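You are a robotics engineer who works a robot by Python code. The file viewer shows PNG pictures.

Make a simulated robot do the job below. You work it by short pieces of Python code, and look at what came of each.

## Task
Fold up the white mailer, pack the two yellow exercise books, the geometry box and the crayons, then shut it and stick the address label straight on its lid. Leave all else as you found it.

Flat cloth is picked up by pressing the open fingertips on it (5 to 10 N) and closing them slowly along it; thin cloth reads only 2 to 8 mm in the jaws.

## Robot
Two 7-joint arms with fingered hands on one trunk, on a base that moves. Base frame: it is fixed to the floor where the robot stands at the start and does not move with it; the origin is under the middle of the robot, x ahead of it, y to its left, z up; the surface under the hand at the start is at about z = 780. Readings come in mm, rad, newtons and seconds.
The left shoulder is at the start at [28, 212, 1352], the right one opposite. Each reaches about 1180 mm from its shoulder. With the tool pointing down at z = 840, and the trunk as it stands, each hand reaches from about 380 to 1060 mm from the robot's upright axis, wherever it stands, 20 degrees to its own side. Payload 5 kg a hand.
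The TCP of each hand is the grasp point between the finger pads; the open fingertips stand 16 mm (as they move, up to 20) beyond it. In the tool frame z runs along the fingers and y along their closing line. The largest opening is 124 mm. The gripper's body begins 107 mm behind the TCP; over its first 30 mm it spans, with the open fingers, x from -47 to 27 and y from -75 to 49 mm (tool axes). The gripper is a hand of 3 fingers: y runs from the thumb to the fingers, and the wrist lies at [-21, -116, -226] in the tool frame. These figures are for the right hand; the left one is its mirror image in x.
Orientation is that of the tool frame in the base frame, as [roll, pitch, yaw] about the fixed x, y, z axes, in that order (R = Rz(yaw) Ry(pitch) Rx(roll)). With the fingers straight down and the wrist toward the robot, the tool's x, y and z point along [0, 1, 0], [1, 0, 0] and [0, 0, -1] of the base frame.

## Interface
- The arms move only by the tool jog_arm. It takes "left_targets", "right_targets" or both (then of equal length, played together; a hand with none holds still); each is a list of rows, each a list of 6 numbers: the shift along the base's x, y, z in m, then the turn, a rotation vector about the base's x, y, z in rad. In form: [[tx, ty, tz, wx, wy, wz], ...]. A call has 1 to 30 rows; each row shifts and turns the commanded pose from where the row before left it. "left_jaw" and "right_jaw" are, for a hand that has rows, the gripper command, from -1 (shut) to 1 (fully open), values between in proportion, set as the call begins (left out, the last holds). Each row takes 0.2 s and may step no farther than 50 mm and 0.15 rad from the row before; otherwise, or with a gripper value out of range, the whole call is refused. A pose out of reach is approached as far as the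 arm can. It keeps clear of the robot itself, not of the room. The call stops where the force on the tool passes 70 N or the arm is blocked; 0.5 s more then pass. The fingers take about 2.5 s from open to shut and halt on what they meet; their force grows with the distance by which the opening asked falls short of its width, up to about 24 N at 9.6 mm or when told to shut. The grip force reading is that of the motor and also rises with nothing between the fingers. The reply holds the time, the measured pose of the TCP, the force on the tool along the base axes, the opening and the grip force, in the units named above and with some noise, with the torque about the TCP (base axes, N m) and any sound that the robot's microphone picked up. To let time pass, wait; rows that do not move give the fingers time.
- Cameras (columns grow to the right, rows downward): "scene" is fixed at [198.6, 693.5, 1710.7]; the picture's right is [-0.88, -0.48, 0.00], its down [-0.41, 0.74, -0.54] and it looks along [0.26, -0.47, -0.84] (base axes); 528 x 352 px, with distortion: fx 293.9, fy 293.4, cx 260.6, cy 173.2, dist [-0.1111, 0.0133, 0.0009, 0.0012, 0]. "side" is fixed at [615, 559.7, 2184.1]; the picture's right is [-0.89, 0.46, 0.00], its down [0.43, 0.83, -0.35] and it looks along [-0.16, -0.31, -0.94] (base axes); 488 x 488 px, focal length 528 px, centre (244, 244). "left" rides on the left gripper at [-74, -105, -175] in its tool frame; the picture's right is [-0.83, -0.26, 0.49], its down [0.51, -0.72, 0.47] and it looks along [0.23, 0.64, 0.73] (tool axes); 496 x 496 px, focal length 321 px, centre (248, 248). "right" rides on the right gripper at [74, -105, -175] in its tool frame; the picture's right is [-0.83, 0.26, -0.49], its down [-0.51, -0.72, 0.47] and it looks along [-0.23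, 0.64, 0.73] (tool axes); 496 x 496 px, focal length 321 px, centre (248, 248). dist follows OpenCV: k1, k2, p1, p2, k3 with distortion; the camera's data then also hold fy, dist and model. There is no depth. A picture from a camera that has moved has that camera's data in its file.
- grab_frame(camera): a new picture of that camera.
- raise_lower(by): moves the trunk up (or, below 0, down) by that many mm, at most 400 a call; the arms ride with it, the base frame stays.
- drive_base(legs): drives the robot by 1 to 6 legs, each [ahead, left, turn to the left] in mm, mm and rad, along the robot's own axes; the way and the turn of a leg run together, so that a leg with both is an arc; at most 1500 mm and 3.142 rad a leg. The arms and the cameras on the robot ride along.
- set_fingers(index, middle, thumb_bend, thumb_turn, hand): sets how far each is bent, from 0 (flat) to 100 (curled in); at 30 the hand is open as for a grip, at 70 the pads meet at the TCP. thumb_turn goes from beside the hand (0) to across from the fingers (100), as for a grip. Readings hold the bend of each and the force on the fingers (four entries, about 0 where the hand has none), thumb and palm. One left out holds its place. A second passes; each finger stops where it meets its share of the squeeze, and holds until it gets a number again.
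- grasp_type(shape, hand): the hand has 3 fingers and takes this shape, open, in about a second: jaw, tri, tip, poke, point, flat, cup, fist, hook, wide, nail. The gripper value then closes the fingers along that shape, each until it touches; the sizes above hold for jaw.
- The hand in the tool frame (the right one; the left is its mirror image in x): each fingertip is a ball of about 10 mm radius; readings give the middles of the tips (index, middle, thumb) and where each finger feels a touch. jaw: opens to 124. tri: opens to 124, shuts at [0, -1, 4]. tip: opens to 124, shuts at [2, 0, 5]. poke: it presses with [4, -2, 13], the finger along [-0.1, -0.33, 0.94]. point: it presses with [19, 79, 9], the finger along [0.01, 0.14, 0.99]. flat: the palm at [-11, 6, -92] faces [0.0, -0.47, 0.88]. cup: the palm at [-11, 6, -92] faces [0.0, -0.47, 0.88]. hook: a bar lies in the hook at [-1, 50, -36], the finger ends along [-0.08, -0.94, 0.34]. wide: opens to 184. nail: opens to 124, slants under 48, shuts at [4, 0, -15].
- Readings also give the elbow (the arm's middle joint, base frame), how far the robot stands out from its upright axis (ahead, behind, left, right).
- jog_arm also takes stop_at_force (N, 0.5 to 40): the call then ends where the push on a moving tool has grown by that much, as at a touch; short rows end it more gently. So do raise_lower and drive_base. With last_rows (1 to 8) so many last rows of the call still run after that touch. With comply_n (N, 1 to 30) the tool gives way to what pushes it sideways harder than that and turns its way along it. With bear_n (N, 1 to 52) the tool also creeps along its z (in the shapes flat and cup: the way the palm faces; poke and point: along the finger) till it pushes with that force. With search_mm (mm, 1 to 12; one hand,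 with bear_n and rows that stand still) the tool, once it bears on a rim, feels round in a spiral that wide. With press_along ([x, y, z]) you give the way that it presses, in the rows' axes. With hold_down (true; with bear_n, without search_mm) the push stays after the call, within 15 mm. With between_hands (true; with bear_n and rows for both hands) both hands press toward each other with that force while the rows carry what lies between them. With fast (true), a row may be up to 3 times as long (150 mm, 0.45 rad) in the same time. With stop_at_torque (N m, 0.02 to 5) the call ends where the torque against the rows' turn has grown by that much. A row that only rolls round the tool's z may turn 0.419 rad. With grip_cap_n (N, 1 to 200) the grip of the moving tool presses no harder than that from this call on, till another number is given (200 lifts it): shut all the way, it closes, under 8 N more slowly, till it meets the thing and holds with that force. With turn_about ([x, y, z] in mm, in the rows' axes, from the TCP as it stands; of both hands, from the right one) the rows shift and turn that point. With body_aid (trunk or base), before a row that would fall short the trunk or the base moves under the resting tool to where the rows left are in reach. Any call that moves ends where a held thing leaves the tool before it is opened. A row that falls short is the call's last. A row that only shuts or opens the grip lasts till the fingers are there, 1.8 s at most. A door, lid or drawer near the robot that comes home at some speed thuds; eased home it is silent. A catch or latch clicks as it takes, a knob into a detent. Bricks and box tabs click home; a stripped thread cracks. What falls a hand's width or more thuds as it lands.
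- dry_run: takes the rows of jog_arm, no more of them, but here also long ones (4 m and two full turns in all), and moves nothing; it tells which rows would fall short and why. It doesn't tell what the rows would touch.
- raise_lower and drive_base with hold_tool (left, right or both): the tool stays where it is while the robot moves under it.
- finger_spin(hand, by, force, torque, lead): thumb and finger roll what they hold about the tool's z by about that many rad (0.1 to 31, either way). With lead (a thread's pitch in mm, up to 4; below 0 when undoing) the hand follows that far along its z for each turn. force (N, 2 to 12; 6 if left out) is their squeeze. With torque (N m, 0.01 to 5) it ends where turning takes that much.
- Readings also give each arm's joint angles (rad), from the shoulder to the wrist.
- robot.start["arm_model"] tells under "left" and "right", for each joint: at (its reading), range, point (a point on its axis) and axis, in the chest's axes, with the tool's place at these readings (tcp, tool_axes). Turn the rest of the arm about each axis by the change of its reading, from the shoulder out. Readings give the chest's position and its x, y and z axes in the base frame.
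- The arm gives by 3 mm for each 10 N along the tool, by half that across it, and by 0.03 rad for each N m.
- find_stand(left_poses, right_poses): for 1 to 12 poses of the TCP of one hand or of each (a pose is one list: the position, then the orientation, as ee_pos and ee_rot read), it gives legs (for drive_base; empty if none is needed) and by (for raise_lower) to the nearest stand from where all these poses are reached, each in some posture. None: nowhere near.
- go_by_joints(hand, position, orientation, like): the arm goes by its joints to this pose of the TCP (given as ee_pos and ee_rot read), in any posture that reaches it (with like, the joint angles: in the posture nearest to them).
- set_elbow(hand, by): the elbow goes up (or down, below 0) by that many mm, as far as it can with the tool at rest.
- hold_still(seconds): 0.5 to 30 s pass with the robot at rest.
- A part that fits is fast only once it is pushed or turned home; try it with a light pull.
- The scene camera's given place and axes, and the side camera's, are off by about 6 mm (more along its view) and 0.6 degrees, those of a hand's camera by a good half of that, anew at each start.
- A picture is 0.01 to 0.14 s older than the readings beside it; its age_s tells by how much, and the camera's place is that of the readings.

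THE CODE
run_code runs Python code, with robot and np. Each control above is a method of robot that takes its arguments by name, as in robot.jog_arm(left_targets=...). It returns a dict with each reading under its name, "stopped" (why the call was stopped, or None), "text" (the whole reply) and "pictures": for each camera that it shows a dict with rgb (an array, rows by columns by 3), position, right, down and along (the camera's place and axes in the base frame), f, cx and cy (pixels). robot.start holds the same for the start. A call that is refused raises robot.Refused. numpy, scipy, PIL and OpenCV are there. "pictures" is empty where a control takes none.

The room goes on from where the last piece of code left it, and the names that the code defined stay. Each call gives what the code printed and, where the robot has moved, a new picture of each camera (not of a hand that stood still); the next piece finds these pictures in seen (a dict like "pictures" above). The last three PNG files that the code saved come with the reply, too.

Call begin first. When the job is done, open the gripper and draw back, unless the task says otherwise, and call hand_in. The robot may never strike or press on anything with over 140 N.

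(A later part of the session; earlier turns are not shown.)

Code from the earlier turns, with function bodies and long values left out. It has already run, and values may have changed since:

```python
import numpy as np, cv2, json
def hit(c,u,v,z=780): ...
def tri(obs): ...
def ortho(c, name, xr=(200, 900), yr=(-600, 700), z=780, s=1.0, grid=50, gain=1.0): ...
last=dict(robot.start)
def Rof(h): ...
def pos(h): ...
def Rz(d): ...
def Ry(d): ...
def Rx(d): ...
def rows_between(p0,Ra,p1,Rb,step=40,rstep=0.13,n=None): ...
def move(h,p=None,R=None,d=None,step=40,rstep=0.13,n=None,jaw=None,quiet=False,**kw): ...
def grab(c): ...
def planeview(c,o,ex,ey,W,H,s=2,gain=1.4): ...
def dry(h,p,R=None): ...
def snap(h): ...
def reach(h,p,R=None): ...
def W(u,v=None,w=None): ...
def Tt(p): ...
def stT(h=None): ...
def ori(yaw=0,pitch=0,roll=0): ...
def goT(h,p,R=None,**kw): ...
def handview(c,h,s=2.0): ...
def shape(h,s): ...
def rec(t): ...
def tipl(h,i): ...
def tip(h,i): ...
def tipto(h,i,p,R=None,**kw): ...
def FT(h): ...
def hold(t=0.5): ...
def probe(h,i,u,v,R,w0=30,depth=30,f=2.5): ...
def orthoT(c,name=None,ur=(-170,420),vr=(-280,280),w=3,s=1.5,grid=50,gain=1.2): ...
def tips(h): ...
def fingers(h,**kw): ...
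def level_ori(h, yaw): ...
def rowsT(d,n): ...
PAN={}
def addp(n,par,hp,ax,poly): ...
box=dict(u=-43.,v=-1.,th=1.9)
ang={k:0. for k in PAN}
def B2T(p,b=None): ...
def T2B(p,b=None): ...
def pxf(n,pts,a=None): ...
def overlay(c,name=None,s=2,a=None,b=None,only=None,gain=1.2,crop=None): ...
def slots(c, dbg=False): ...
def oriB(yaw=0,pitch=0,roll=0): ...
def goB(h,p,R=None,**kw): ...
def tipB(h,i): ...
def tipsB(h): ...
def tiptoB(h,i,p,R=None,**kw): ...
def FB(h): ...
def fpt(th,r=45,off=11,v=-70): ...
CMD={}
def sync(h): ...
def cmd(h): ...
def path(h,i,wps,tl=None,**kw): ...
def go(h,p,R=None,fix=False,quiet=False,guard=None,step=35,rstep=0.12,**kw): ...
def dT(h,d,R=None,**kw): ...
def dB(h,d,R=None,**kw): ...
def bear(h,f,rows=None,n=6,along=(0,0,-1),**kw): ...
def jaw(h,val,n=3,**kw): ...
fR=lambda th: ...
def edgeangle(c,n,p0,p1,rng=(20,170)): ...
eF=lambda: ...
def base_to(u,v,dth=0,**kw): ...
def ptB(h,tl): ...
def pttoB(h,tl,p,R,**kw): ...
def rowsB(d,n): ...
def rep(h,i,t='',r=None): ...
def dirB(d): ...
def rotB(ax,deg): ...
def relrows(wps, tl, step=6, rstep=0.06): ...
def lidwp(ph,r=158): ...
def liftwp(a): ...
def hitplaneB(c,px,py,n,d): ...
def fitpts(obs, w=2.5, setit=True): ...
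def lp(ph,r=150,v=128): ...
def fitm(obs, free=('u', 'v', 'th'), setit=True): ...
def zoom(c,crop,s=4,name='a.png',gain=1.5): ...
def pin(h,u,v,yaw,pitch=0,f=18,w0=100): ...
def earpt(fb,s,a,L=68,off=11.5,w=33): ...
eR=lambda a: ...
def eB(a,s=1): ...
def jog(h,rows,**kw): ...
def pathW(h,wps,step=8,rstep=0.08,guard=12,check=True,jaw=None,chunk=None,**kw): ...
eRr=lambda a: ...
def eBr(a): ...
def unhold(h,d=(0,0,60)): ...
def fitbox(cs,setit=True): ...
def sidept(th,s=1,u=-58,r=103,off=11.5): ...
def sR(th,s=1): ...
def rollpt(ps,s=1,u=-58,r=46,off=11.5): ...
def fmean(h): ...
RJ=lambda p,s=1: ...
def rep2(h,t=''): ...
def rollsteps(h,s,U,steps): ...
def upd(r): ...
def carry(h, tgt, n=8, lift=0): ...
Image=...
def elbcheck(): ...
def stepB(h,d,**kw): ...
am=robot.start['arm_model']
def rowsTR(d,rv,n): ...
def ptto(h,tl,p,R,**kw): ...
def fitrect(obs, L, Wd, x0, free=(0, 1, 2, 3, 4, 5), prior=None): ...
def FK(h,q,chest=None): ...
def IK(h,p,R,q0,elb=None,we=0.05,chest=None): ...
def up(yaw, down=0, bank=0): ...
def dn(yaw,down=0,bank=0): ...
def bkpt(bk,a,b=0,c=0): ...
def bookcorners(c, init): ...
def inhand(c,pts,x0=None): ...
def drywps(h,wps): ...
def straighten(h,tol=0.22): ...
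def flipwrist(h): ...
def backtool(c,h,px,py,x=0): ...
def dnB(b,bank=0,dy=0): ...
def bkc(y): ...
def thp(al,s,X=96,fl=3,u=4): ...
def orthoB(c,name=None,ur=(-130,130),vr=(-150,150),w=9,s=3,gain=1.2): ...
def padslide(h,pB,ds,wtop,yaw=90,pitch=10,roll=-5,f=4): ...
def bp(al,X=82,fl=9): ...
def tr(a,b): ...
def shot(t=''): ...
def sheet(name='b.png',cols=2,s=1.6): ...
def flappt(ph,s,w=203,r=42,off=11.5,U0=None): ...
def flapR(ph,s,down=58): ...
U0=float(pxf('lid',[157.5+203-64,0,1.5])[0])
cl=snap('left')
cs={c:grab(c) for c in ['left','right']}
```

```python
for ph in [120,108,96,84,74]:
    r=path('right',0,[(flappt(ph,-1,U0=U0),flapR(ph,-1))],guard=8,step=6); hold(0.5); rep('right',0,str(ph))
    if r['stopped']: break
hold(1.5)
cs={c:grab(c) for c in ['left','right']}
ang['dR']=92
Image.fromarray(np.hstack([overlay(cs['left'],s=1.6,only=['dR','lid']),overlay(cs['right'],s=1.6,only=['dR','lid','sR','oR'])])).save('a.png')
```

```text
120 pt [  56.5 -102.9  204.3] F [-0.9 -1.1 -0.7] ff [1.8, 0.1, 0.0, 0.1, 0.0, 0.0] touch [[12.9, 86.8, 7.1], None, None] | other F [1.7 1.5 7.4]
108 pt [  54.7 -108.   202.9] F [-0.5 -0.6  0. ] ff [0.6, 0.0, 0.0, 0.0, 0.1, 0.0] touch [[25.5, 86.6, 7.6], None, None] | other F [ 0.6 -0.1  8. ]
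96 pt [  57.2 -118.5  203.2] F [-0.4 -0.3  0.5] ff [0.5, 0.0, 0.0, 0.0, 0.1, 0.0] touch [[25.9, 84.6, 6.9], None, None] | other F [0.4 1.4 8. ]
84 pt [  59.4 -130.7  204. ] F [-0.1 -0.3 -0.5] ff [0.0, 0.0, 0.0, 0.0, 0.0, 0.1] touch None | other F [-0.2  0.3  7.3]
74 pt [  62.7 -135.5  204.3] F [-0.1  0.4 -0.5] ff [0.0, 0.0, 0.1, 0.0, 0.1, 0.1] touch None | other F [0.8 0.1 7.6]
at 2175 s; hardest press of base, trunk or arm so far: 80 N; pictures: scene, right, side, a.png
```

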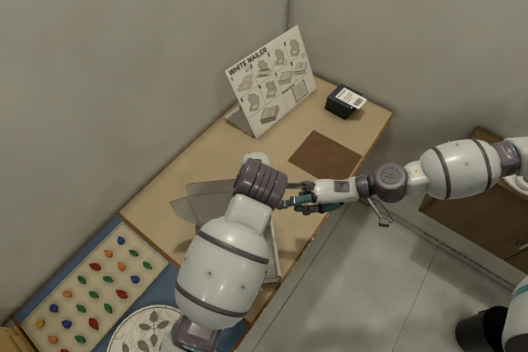

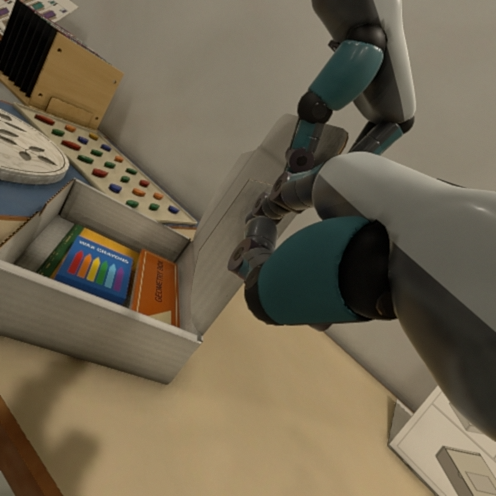

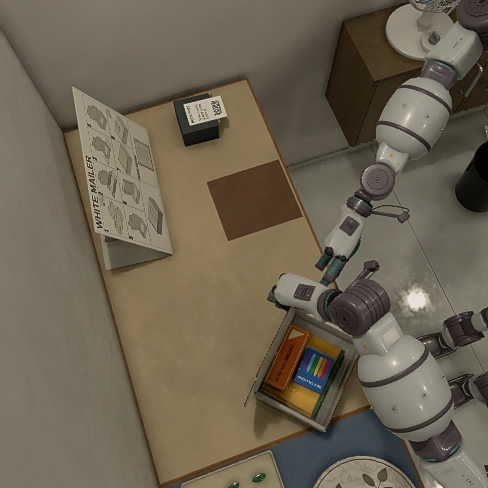

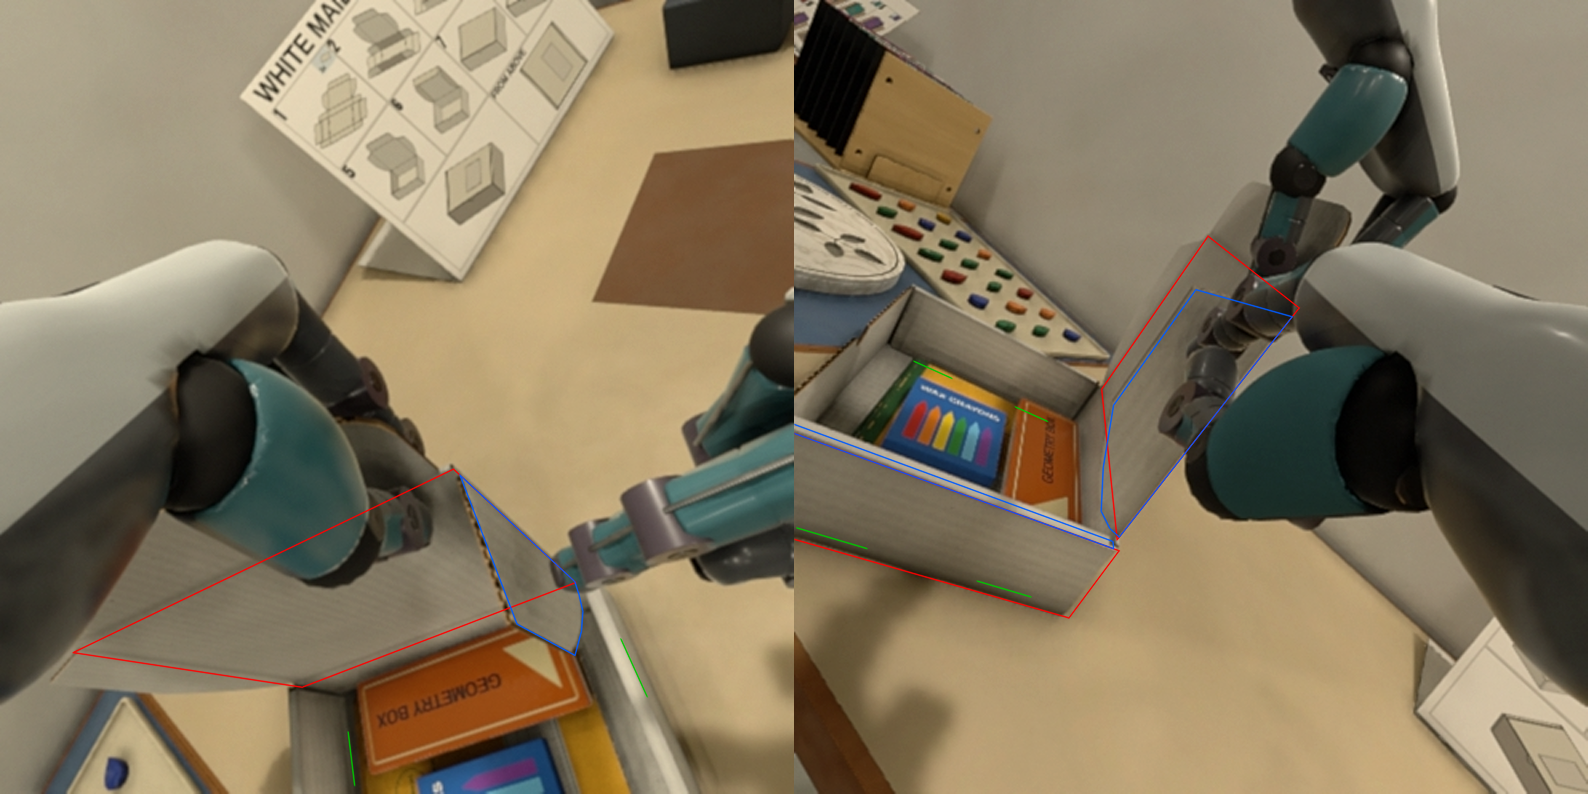

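```python
ang['dR']=95
a=orthoB(cs['left'],None,w=15,s=2.6); b=orthoB(cs['right'],None,w=15,s=2.6)
Image.fromarray(np.hstack([a,b])).save('a.png')
zoom(cs['left'],(240,260,420,496),4,'b.png',1.4)
```

```text
at 2175 s; hardest press of base, trunk or arm so far: 80 N; pictures: a.png, b.png
```

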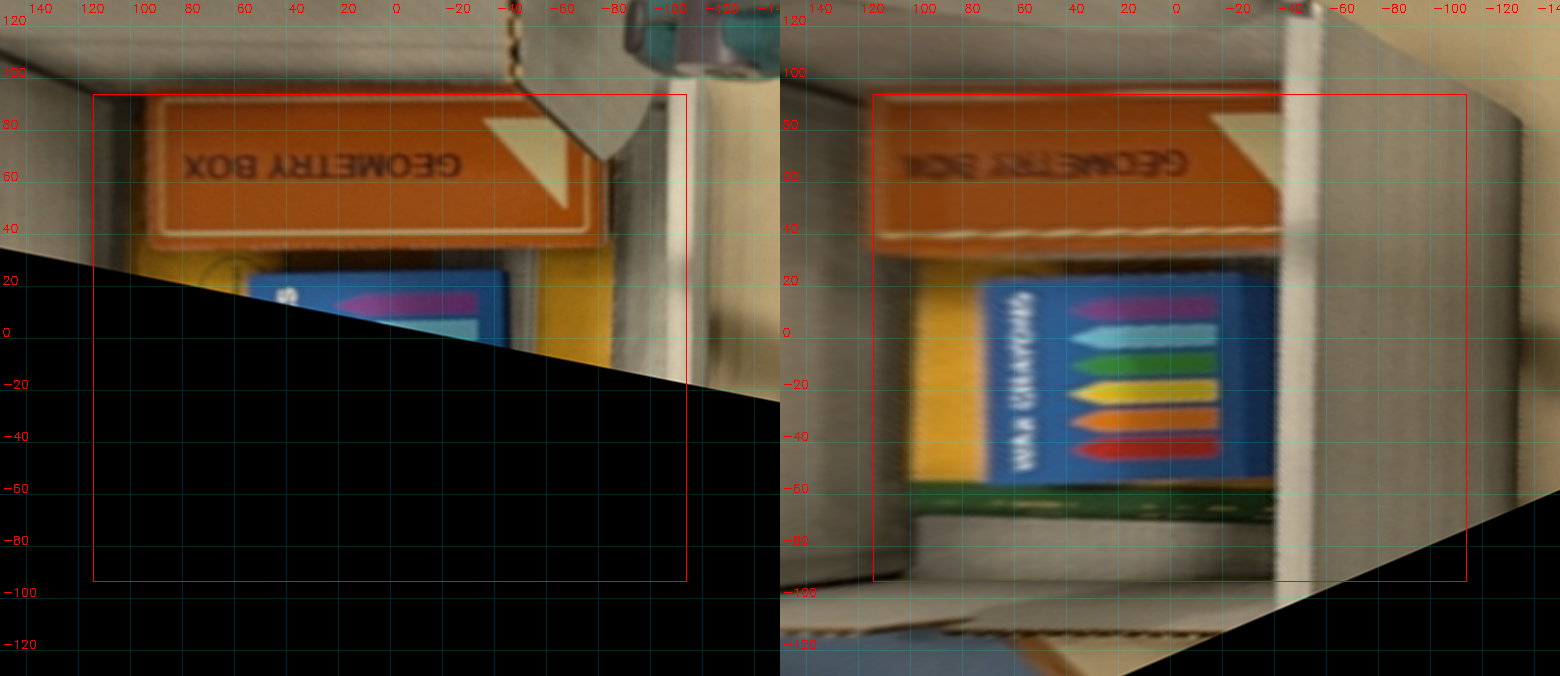

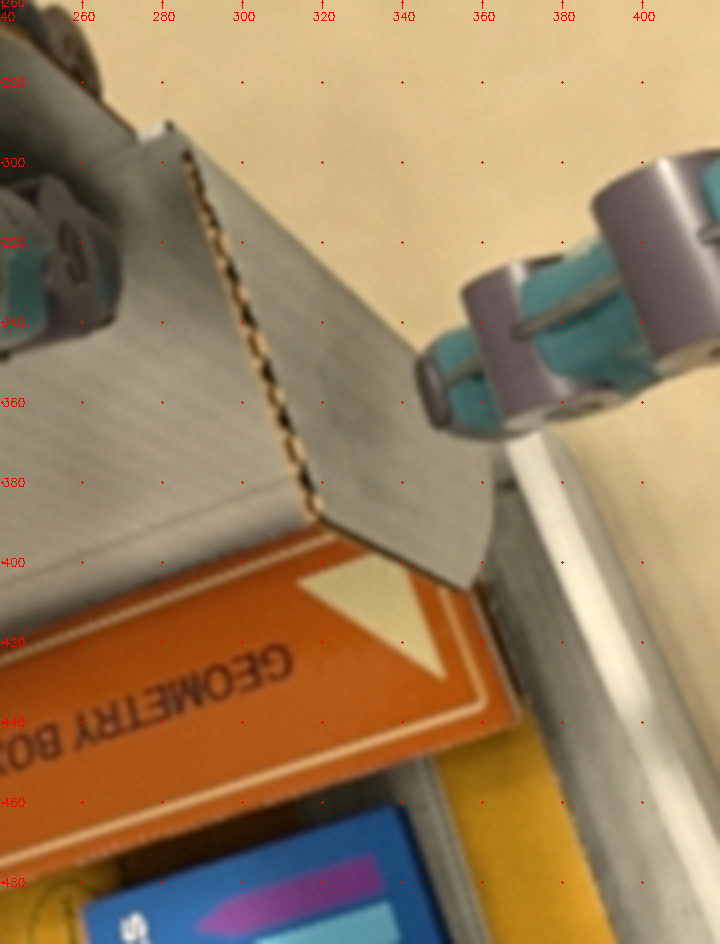

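```python
for h in ['left','right']: stT(h); print(h,Tt(last[h+'_elbow']).round(0),np.round(last[h+'_joints'],2) if h+'_joints' in last else '')
print([k for k in last.keys()])
```

```text
left T [ 16.2 -17.2 243.2] z [ 0.01  0.   -1.  ] y [ 0.74 -0.68  0.01] F [0.9 0.7 7.8] w 0.0 ff [19.4, 7.1, 0.0, 0.0, 26.3, 0.0] elb [-173.  485.  338.] q [ 1.31  0.12 -1.18  1.69  0.69 -1.37  0.59] stop None
left [-173.  485.  338.] 
right T [-96.  -76.7 162.3] z [ 0.45  0.28 -0.85] y [0.71 0.46 0.53] F [ 0.9 -0.6 -0.2] w 118.9 ff [0.1, 0.1, 0.0, 0.1, 0.0, 0.0] elb [-607. -440.  465.] q [-0.32  1.37 -0.01  2.19 -0.48 -0.1   1.57] stop None
right [-607. -440.  465.] 
['stopped', 'text', 'time', 'left_ee_pos', 'left_ee_rot', 'left_contact_force', 'left_ft_torque', 'left_grip_width', 'left_grasp_force', 'left_shape', 'left_bend', 'left_finger forces', 'left_fingertips', 'left_joint angles', 'left_elbow', 'right_ee_pos', 'right_ee_rot', 'right_contact_force', 'right_ft_torque', 'right_grip_width', 'right_grasp_force', 'right_shape', 'right_bend', 'right_finger forces', 'right_fingertips', 'right_joint angles', 'right_elbow', 'trunk travel left (down, up)', 'robot x, y, heading', 'stands out', 'chest position', 'chest axes', 'pictures', 'arm_model', "right joints allow a turn about the tool's z of", 'right hand out of reach, approached as far as the arm can', 'the right forearm leant on something, up to 56 N', 'stops so far', 'stopped in row 4 (right hand)', 'taken', "left joints allow a turn about the tool's z of", 'left_mean force', 'right_mean force', 'right_touch', 'stopped in row 12 (right hand)', 'stopped in row 13 (right hand)', 'left_touch', 'stopped in row 7 (left hand)', 'stopped in row 9 (left hand)', 'stopped in row 2 (left hand)', 'left_still pressing with', 'stopped in row 3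 (left hand)', 'stopped in row 6 (right hand)', 'right_still pressing with', 'the right forearm leant on something, up to 78 N', 'hardest press of base, trunk or arm so far', 'stopped in row 2 (right hand)', 'the right forearm leant on something, up to 43 N', 'stopped in row 1 (right hand)', 'the right forearm leant on something, up to 40 N', 'the right forearm leant on something, up to 81 N', 'stopped in row 3 (right hand)', 'the right forearm leant on something, up to 57 N', 'stopped in row 10 (left hand)', 'heard', 'stopped in row 9 (right hand)', 'the right forearm leant on something, up to 6 N', 'the right forearm leant on something, up to 5 N', 'stopped in row 8 (right hand)']
at 2175 s; hardest press of base, trunk or arm so far: 80 N; pictures: none, as the robot has not moved
```

```python
r=jaw('left',-0.35,n=8); print(r['stopped'],last['left_grip_width'],FB('left').round(1))
unhold('left',(0,0,110)); stT('left')
sync('right')
p=Tt(cmd('right')[0])
r=goT('right',p+np.array([-10,-35,30]),dn(15,65,0),guard=6); assert not r['stopped']
r=goT('right',[-60,-170,260],ori(0,10),guard=6); assert not r['stopped']
```

```text
None 40.5 [ 0.3 -0.9  0.3]
left T [ 16.3 -15.2 347.7] z [ 0.01  0.   -1.  ] y [ 0.74 -0.68  0.  ] F [ 0.2 -0.5  0.2] w 40.5 ff [0.0, 0.1, 0.0, 0.0, 0.1, 0.0] elb [-150.  471.  388.] q [ 1.42  0.09 -1.1   1.72  0.8  -1.5   0.6 ] stop None
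right T [-106.1 -110.8  190.1] z [ 0.41  0.12 -0.91] y [0.87 0.24 0.42] F [ 0.4 -0.2  0.2] w 118.9 ff [0.0, 0.1, 0.0, 0.0, 0.0, 0.0] elb [-609. -445.  509.] q [-0.77  1.43  0.48  2.34 -0.06 -0.48  1.37] stop None
right T [ -59.4 -170.1  260.2] z [ 0.17  0.   -0.99] y [0.99 0.   0.17] F [ 0.3 -0.8  0.2] w 118.9 ff [0.0, 0.0, 0.0, 0.0, 0.0, 0.0] elb [-559. -452.  550.] q [-0.71  1.54  0.69  2.28  0.69 -0.84  1.05] stop None
at 2190 s; hardest press of base, trunk or arm so far: 80 N; pictures: scene, right, left, side
```

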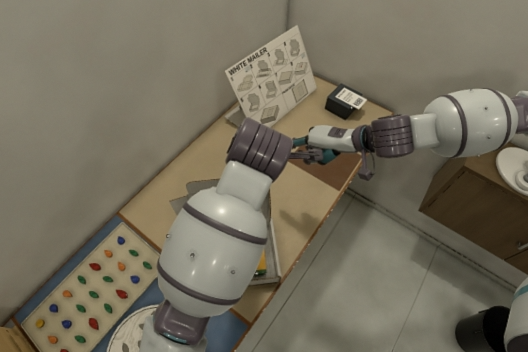

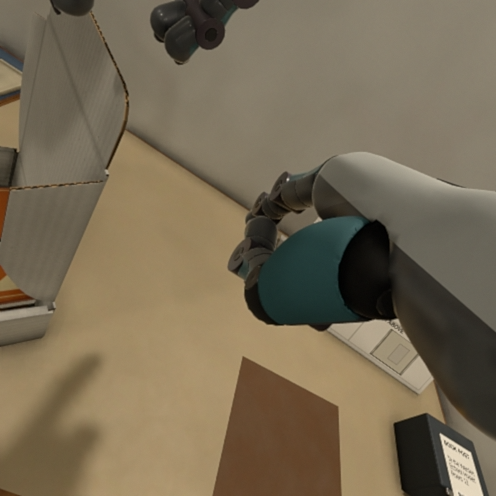

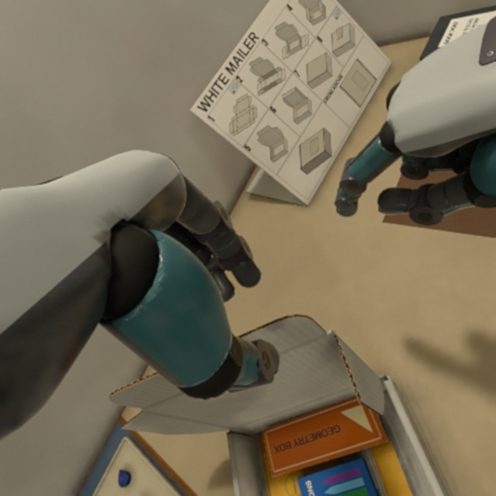

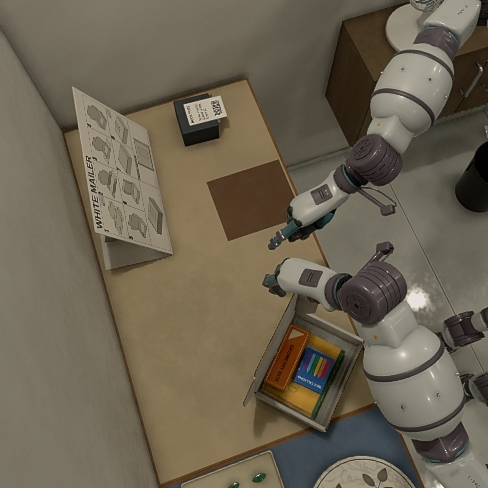

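```python
r=goB('left',[-95,70,345],oriB(0,0),guard=6); assert not r['stopped']
r=jaw('left',-0.55,n=4)
r=goB('left',[-95,70,110],oriB(0,0),guard=6,fix=True); assert not r['stopped']
c=snap('left'); overlay(c,'a.png',s=2,only=['F','sL','sR','lid','dR','dL','tuck'])
```

```text
left T [-14.3 228.2 346.4] z [-0. -0. -1.] y [ 0.69 -0.72  0.  ] F [ 0.5 -0.1 -0.1] w 40.5 ff [0.0, 0.0, 0.0, 0.1, 0.0, 0.0] elb [-229.  692.  369.] q [ 1.29  0.57 -0.91  2.07  1.04 -1.47  0.4 ] stop None
left T [-11.2 229.6 110. ] z [-0. -0. -1.] y [ 0.68 -0.73  0.  ] F [-0.7 -0.2 -0.2] w 29.2 ff [0.1, 0.0, 0.1, 0.0, 0.1, 0.0] elb [-304.  703.  275.] q [ 1.01  0.61 -1.06  1.93  0.78 -1.13  0.29] stop None
at 2215 s; hardest press of base, trunk or arm so far: 80 N; pictures: scene, left, side, a.png
```

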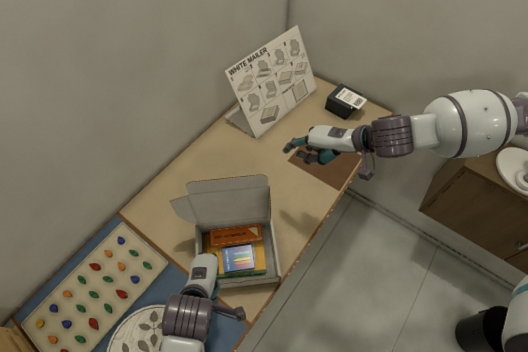

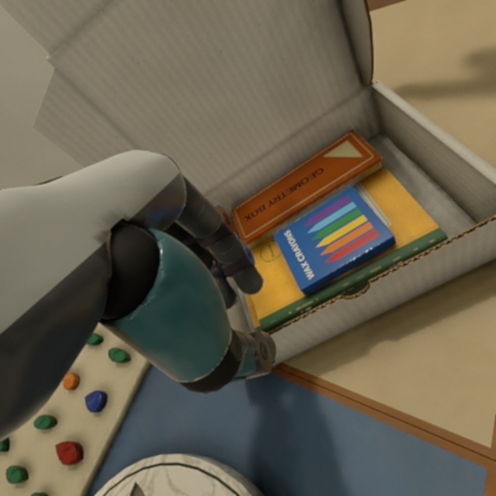

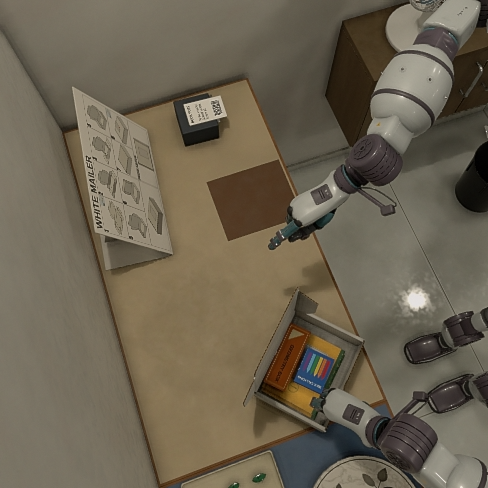

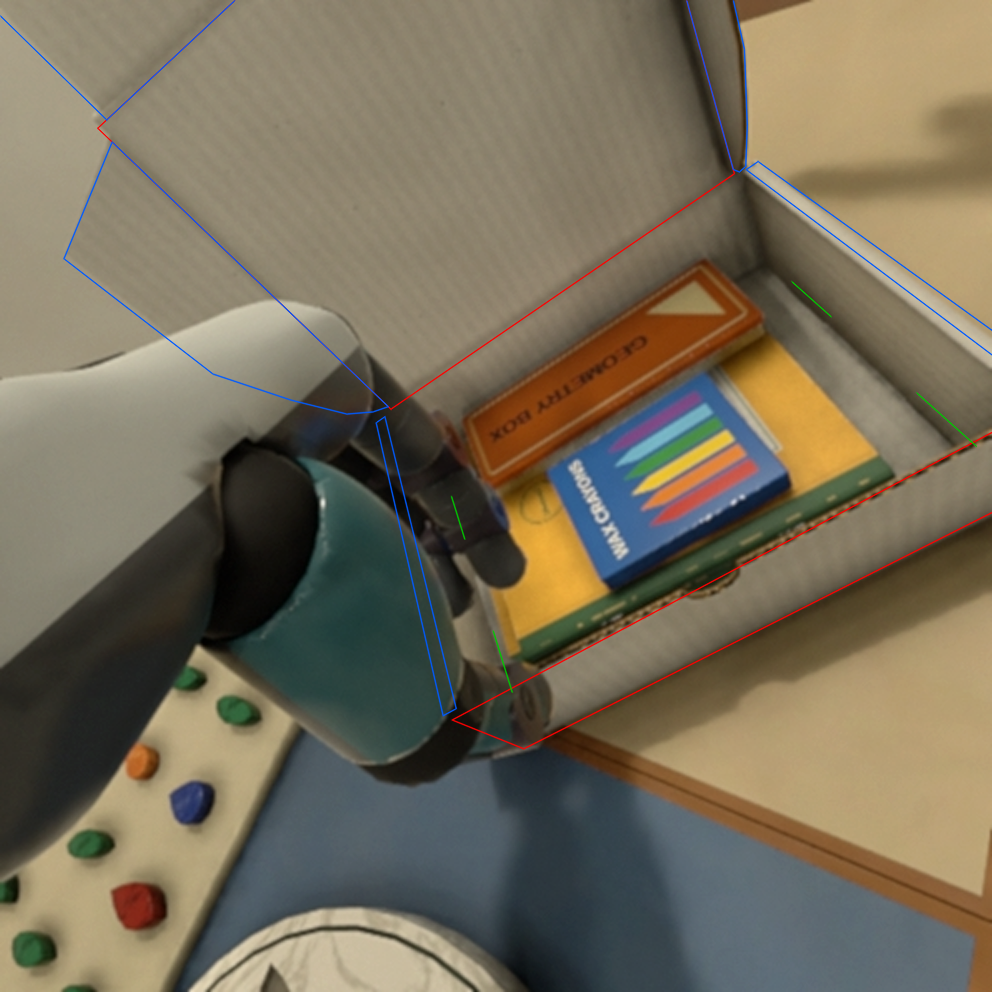

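```python
r=goB('left',[-95,70,49],oriB(0,0),guard=4,fix=True); assert not r['stopped']
r=jaw('left',-1,n=6); print(last['left_grip_width'],last['left_finger forces'],FB('left').round(1)); CMD['left']=(W(B2T([-95,70,49])),oriB(0,0))
r=carry('left',dict(u=25,v=70,th=-15)); assert not r['stopped']
r=carry('left',dict(u=25,v=70,th=15)); assert not r['stopped']
c=snap('left'); overlay(c,'a.png',s=2,only=['F','sL','sR','lid','dR','dL','tuck'])
```

```text
left T [-10.6 228.3  49.3] z [-0. -0. -1.] y [ 0.68 -0.73  0.  ] F [-0.   1.   0.3] w 29.2 ff [0.0, 0.0, 0.0, 0.0, 0.1, 0.0] elb [-323.  695.  257.] q [ 0.95  0.59 -1.09  1.86  0.72 -1.04  0.25] stop None
0.1 [14.2, 7.0, 0.0, 0.0, 20.1, 0.0] [ 1.5  0.4 -0.1]
left T [-48.4 164.7  50.3] z [ 0.   -0.01 -1.  ] y [ 0.96 -0.27  0.  ] F [-0.2  0.2  1.1] w 0.1 ff [11.6, 11.2, 0.1, 0.0, 23.4, 0.0] elb [-348.  607.  182.] q [ 0.8   0.38 -1.06  1.95  0.19 -1.41  0.86] stop None
left T [-84.5 115.7  49.8] z [ 0.01 -0.01 -1.  ] y [0.97 0.25 0.  ] F [ 2.  -0.   4.2] w 0.1 ff [9.4, 16.1, 0.0, 0.0, 24.1, 0.0] elb [-367.  498.  143.] q [ 0.72  0.16 -1.08  1.89 -0.15 -1.79  1.26] stop None
at 2228 s; hardest press of base, trunk or arm so far: 80 N; pictures: scene, left, side, a.png
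```

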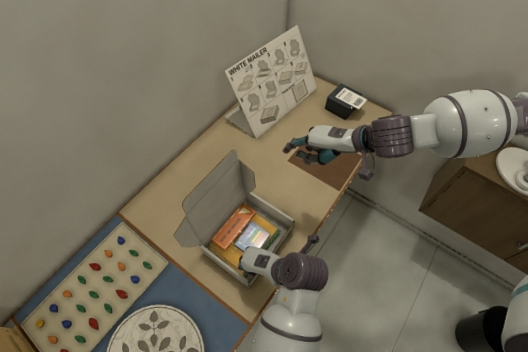

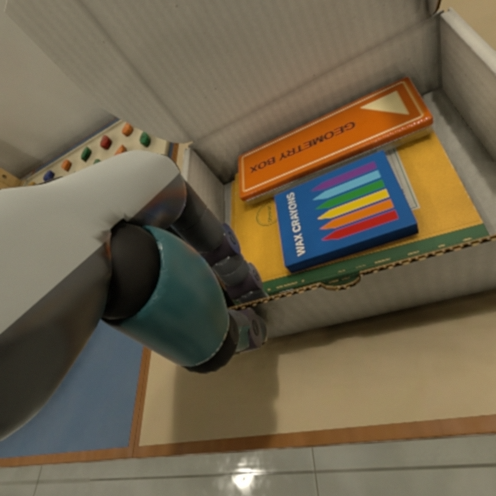

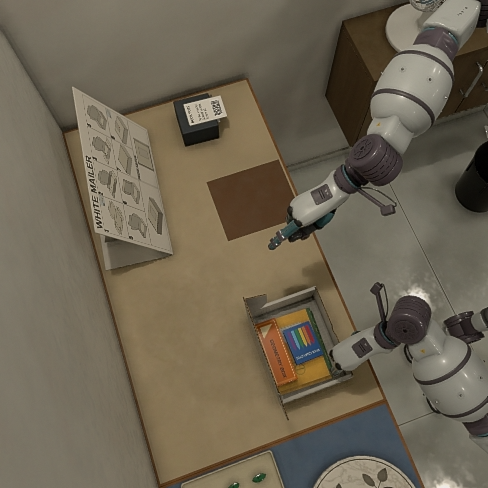

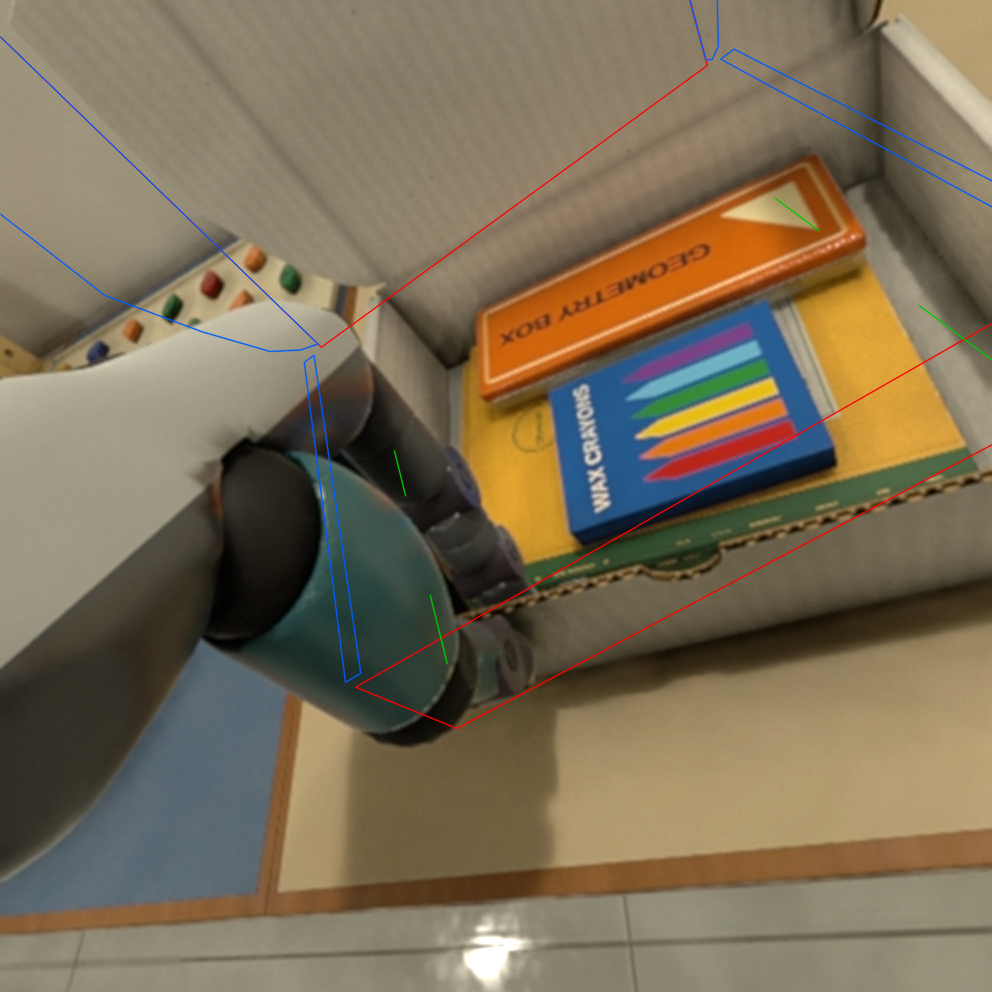

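```python
r=jaw('left',-0.55,n=6); print(last['left_grip_width'],FB('left').round(1))
unhold('left',(0,0,100))
r=goT('left',[-90,230,240],ori(-25,0),guard=6); assert not r['stopped']
c=snap('left'); zoom(c,(0,0,496,496),2.4,'a.png',1.3)
```

```text
26.5 [ 0.4 -0.7  0.7]
left T [-91.  229.9 239.5] z [-0. -0. -1.] y [ 0.91 -0.42 -0.  ] F [ 0.5  0.1 -0.4] w 26.5 ff [0.0, 0.0, 0.1, 0.0, 0.0, 0.1] elb [-326.  637.  216.] q [ 0.87  0.44 -0.79  2.29  0.49 -1.73  0.64] stop None
at 2240 s; hardest press of base, trunk or arm so far: 80 N; pictures: scene, left, side, a.png
```

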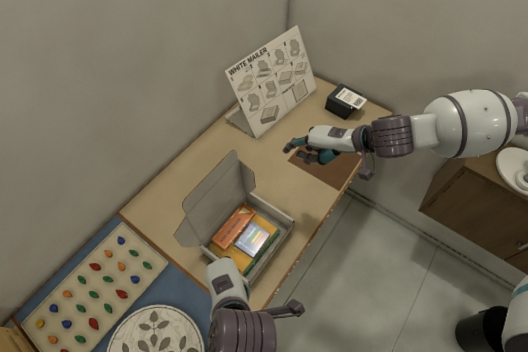

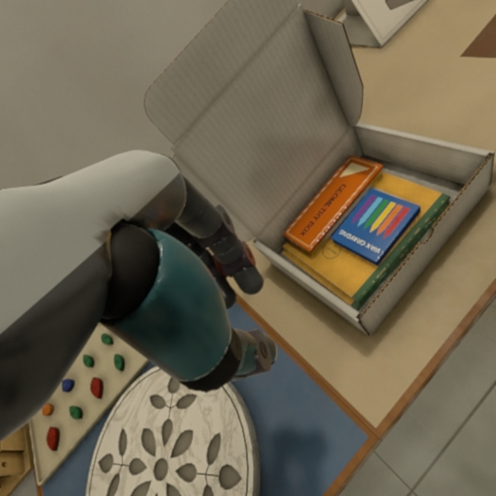

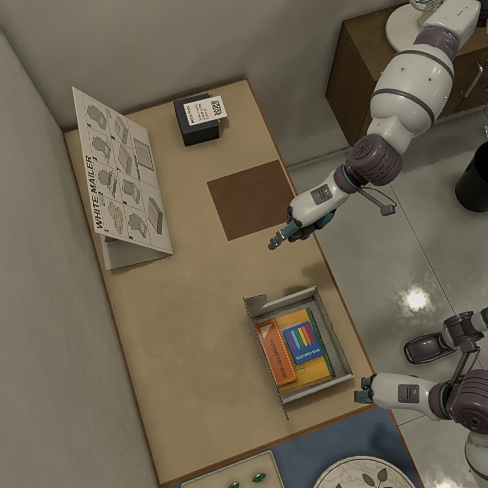

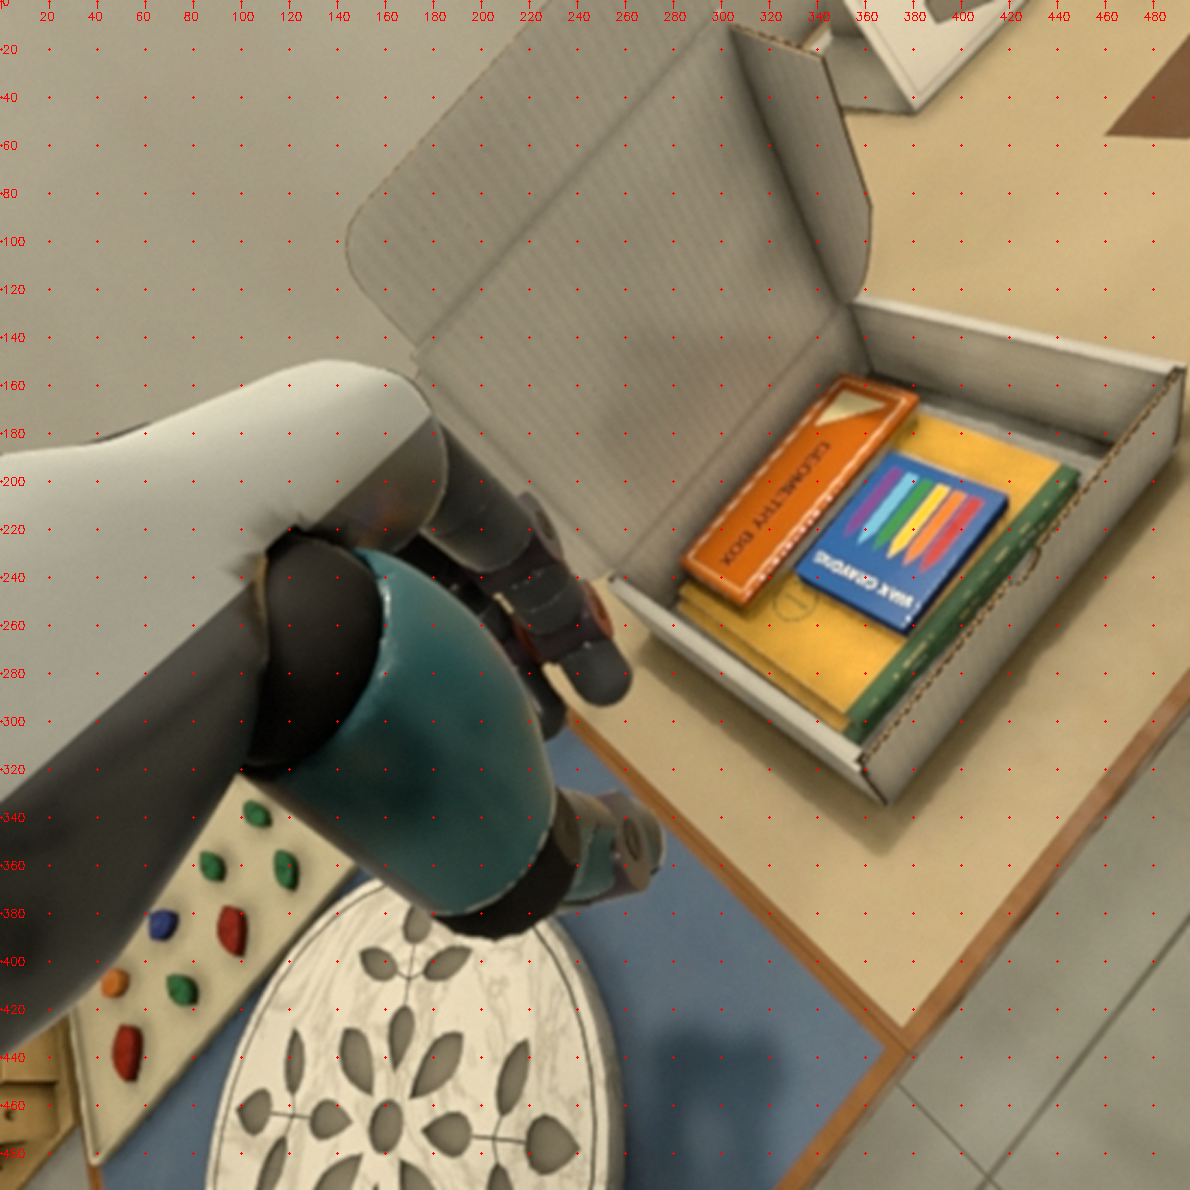

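```python
box.update(u=10,v=45,th=0)
obs=[(c,357,317,'F',(-157.5,119)),(c,491,153,'F',(-157.5,-119)),(c,253,239.5,'oL',(96,185.5)),(c,357,124,'oR',(96,-185.5)),(c,368.5,333,'base',(-96,122)),
(c,171,147,'lid',(341,111)),(c,342,23,'dR',(317,-165)),(c,362.5,85,'dR',(238,-165)),(c,305,11,'dR',(335,-111))]
fitm(obs,free=('u','v','th','lid','dR'))
overlay(c,'a.png',s=2.4,only=['F','sL','sR','lid','dR','dL','tuck'])
orthoB(c,'b.png',w=12,s=3)
```

```text
fit {'u': 11.2, 'v': 47.1, 'th': -0.9, 'lid': -3.5, 'dR': 94.4} res [ 0.  -1.   0.1  1.6 -0.6  1.3 -0.7 -3.5 -0.2  1.3  1.6  0.9 -0.4 -0.3  0.5  0.3 -1.3 -1.5]
at 2240 s; hardest press of base, trunk or arm so far: 80 N; pictures: a.png, b.png
```

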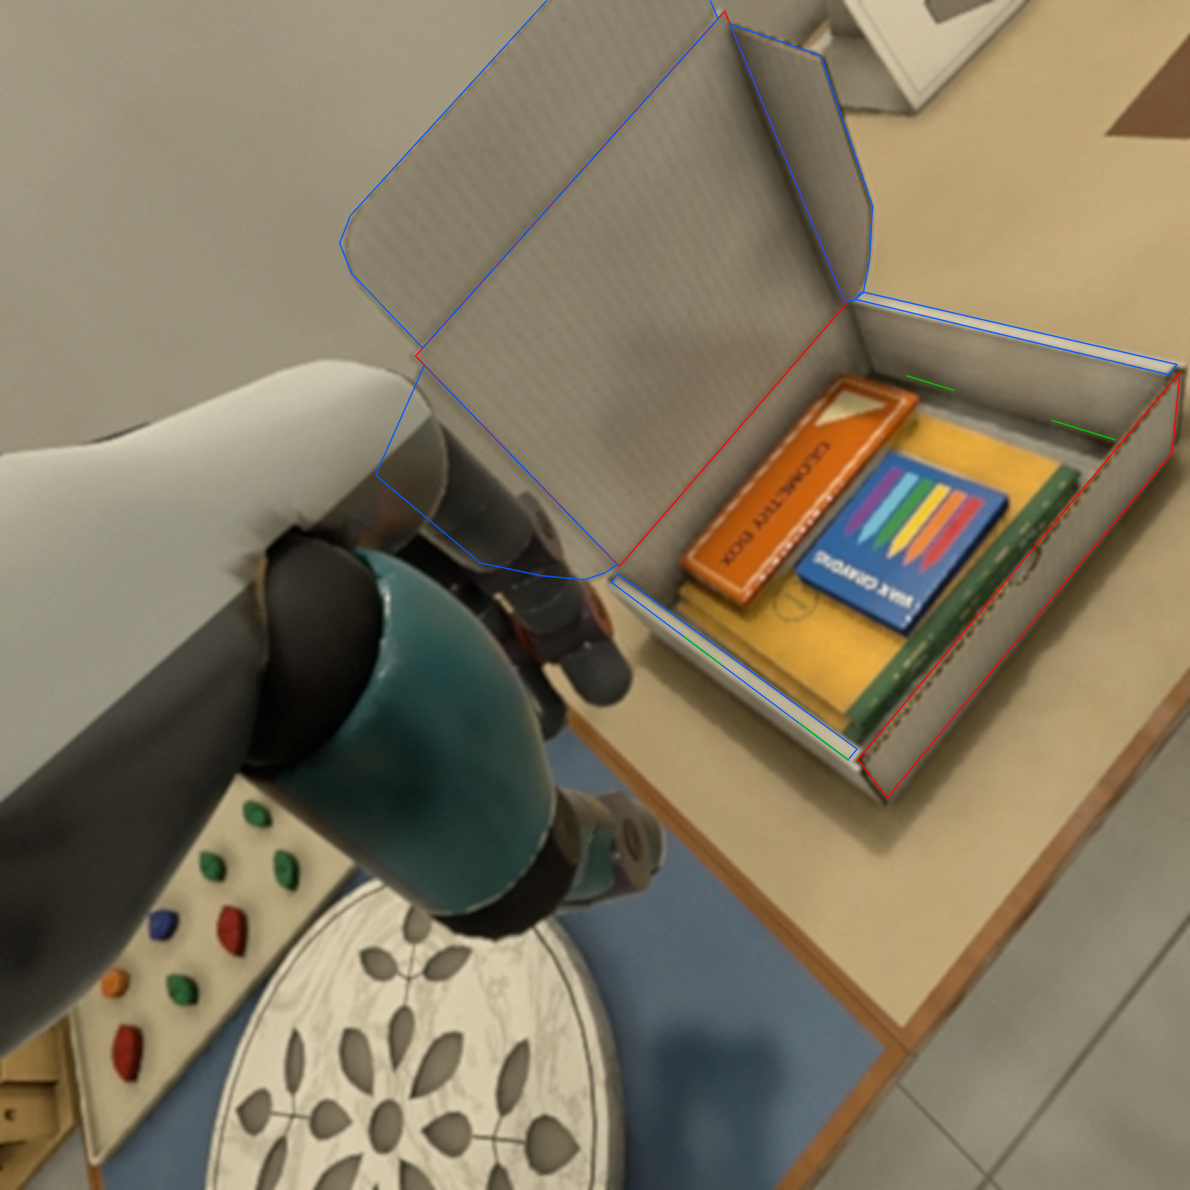

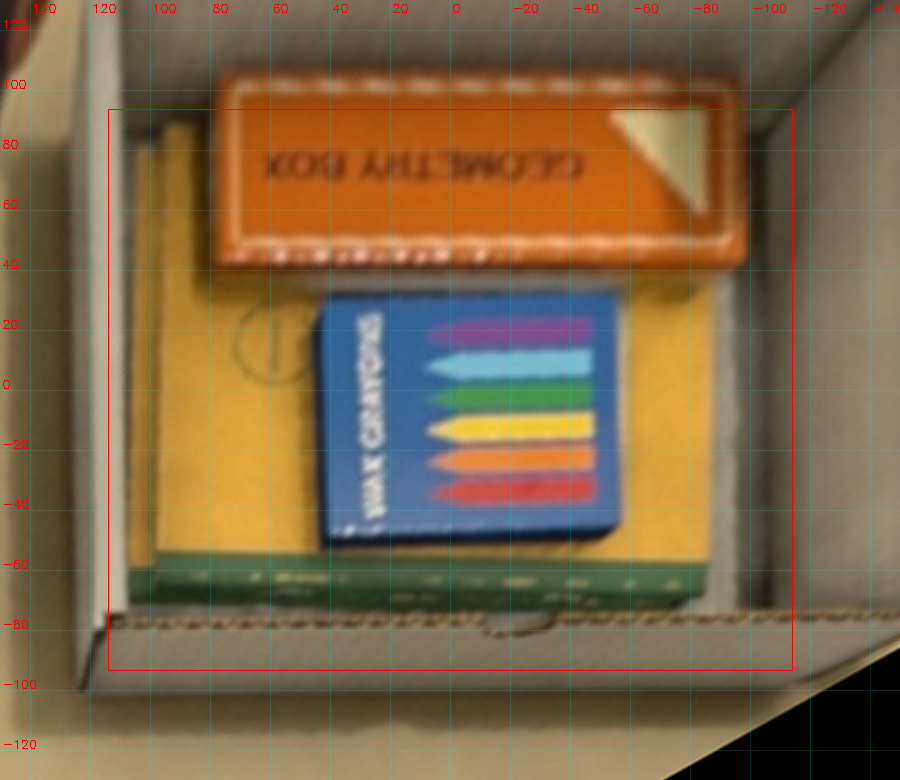

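```python
shape('right','jaw'); hold(1.5); shape('left','point'); hold(2); CMD.clear()
r=jaw('right',-0.35,n=6)
print(tipl('left',0),am['left']['range'])
U0=float(pxf('lid',[157.5+203-64,0,1.5])[0]); print(U0)
q=np.array(last['left_joint angles'])
for ph,hd in [(-10,-85),(-10,-70),(30,-75),(60,-70),(100,-62),(125,-52)]:
    R=dn(box['th']+hd,58,0); p=W(B2T(flappt(ph,1,U0=U0)))-R@tipl('left',0)
    q,i=IK('left',p,R,q); print(ph,hd,q.round(2),i)
pl=pxf('lid',[157.5+242-64,82,1.5]); print(pl)
print(drywps('right',[(W(B2T([-60,-60,370])),oriB(0,0)),(W(B2T([pl[0]+5,82,370])),oriB(0,0)),(W(B2T(pl)),oriB(0,0))]))
```

```text
[-19.2  77.7   0.2] [[-1.15192, 2.96706], [-0.40143, 2.56563], [-2.56563, 2.56563], [0.03491, 2.51327], [-2.86234, 2.86234], [-2.00713, 2.00713], [-3.00197, 3.00197]]
106.94865854278616
-10 -85 [ 0.92  0.14 -0.18  1.19  1.4  -1.5  -1.26] {'err': 0.0, 'rerr': 0.0, 'elbow': array([-275.,  519.,  212.]), 'wrist': array([159., 481., 292.])}
-10 -70 [ 0.75  0.13 -0.13  1.47  1.25 -1.33 -1.05] {'err': 0.0, 'rerr': 0.0, 'elbow': array([-338.,  515.,  164.]), 'wrist': array([ 84., 477., 292.])}
30 -75 [ 0.74  0.15 -0.13  1.48  1.3  -1.4  -1.09] {'err': 0.0, 'rerr': 0.0, 'elbow': array([-342.,  524.,  162.]), 'wrist': array([ 79., 484., 292.])}
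60 -70 [ 0.65  0.14 -0.13  1.62  1.23 -1.34 -0.99] {'err': 0.0, 'rerr': 0.0, 'elbow': array([-379.,  517.,  141.]), 'wrist': array([ 35., 469., 292.])}
100 -62 [ 0.55  0.09 -0.14  1.77  1.06 -1.24 -0.86] {'err': 0.0, 'rerr': 0.0, 'elbow': array([-420.,  491.,  119.]), 'wrist': array([-17., 432., 292.])}
125 -52 [ 0.47  0.01 -0.15  1.88  0.84 -1.16 -0.73] {'err': 0.0, 'rerr': 0.0, 'elbow': array([-458.,  451.,  105.]), 'wrist': array([-60., 393., 292.])}
[109.99511496  82.         241.44658634]
8
every row is in reach
right fingertips at the last pose, as now bent (base frame): [[547.0, 486.0, 1018.0], [543.0, 462.0, 1018.0], [485.0, 487.0, 1020.0]]
at 2249 s; hardest press of base, trunk or arm so far: 80 N; pictures: scene, right, left, side
```

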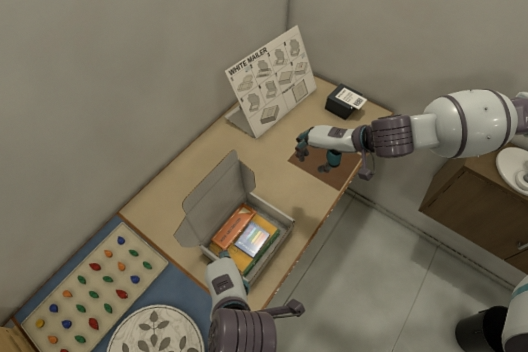

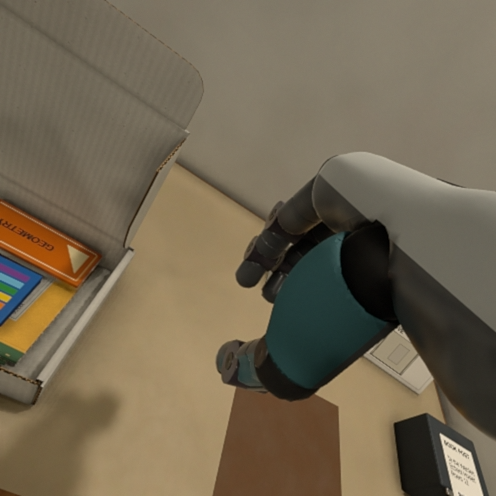

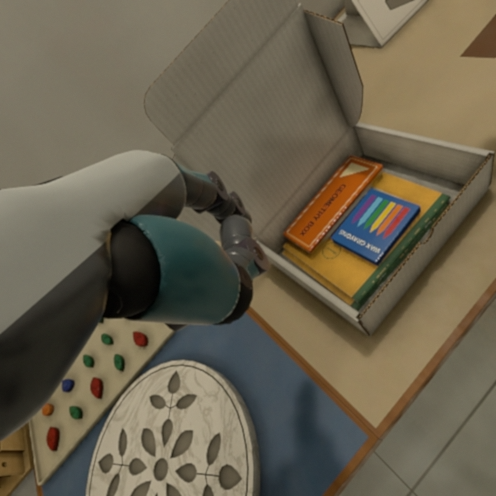

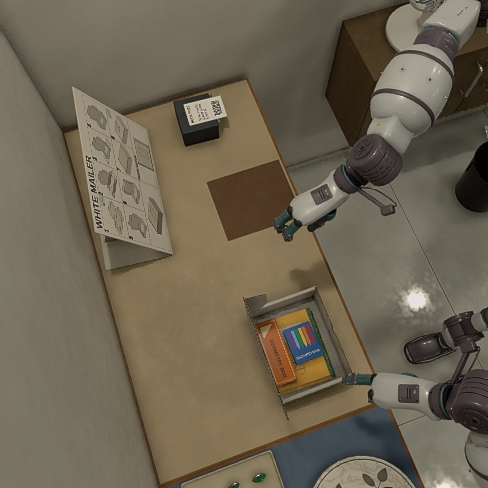

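```python
def flapL(ph,down=58): return dn(box['th']+np.interp(ph,[0,60,100,125],[-85,-76,-65,-53]),down,0)
r=path('left',0,[([20,240,250],dn(-50,68,0)),([U0+25,215,215],flapL(0))],guard=6,step=25); assert not r['stopped']; hold(0.5); stT('left')
r=goB('right',[-40,-150,370],oriB(0,0),guard=6); assert not r['stopped']
r=goB('right',[116,82,350],oriB(0,0),guard=6,fix=True); assert not r['stopped']
cl=snap('left'); cr=snap('right')
Image.fromarray(np.hstack([overlay(cl,s=1.6,only=['dL','lid','tuck','sL']),overlay(cr,s=1.6,only=['dL','lid','tuck','sL'])])).save('a.png')
```

```text
left T [162.2 326.  175.9] z [ 0.04 -0.53 -0.85] y [ 0.06 -0.85  0.53] F [0.5 0.4 0.5] w 119.1 ff [0.0, 0.0, 0.0, 0.1, 0.1, 0.0] elb [-262.  649.  280.] q [ 1.05  0.45 -0.61  1.16  1.87 -1.28 -1.32] stop None
right T [ -30.6 -104.1  370. ] z [-0.    0.01 -1.  ] y [ 1.   -0.02 -0.  ] F [0.8 0.8 0. ] w 41.4 ff [0.0, 0.1, 0.1, 0.0, 0.0, 0.1] elb [-467. -429.  632.] q [-0.59  1.8   0.87  2.24  1.15 -1.09  1.02] stop None
right T [127.1 128.  349.9] z [ 0. -0. -1.] y [ 1.   -0.02  0.  ] F [ 0.3 -0.3 -0.5] w 41.4 ff [0.1, 0.1, 0.0, 0.1, 0.0, 0.0] elb [-221. -243.  712.] q [-0.88  2.47  1.02  1.87  1.15 -1.01  1.39] stop None
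at 2288 s; hardest press of base, trunk or arm so far: 80 N; pictures: scene, right, left, side, a.png
```

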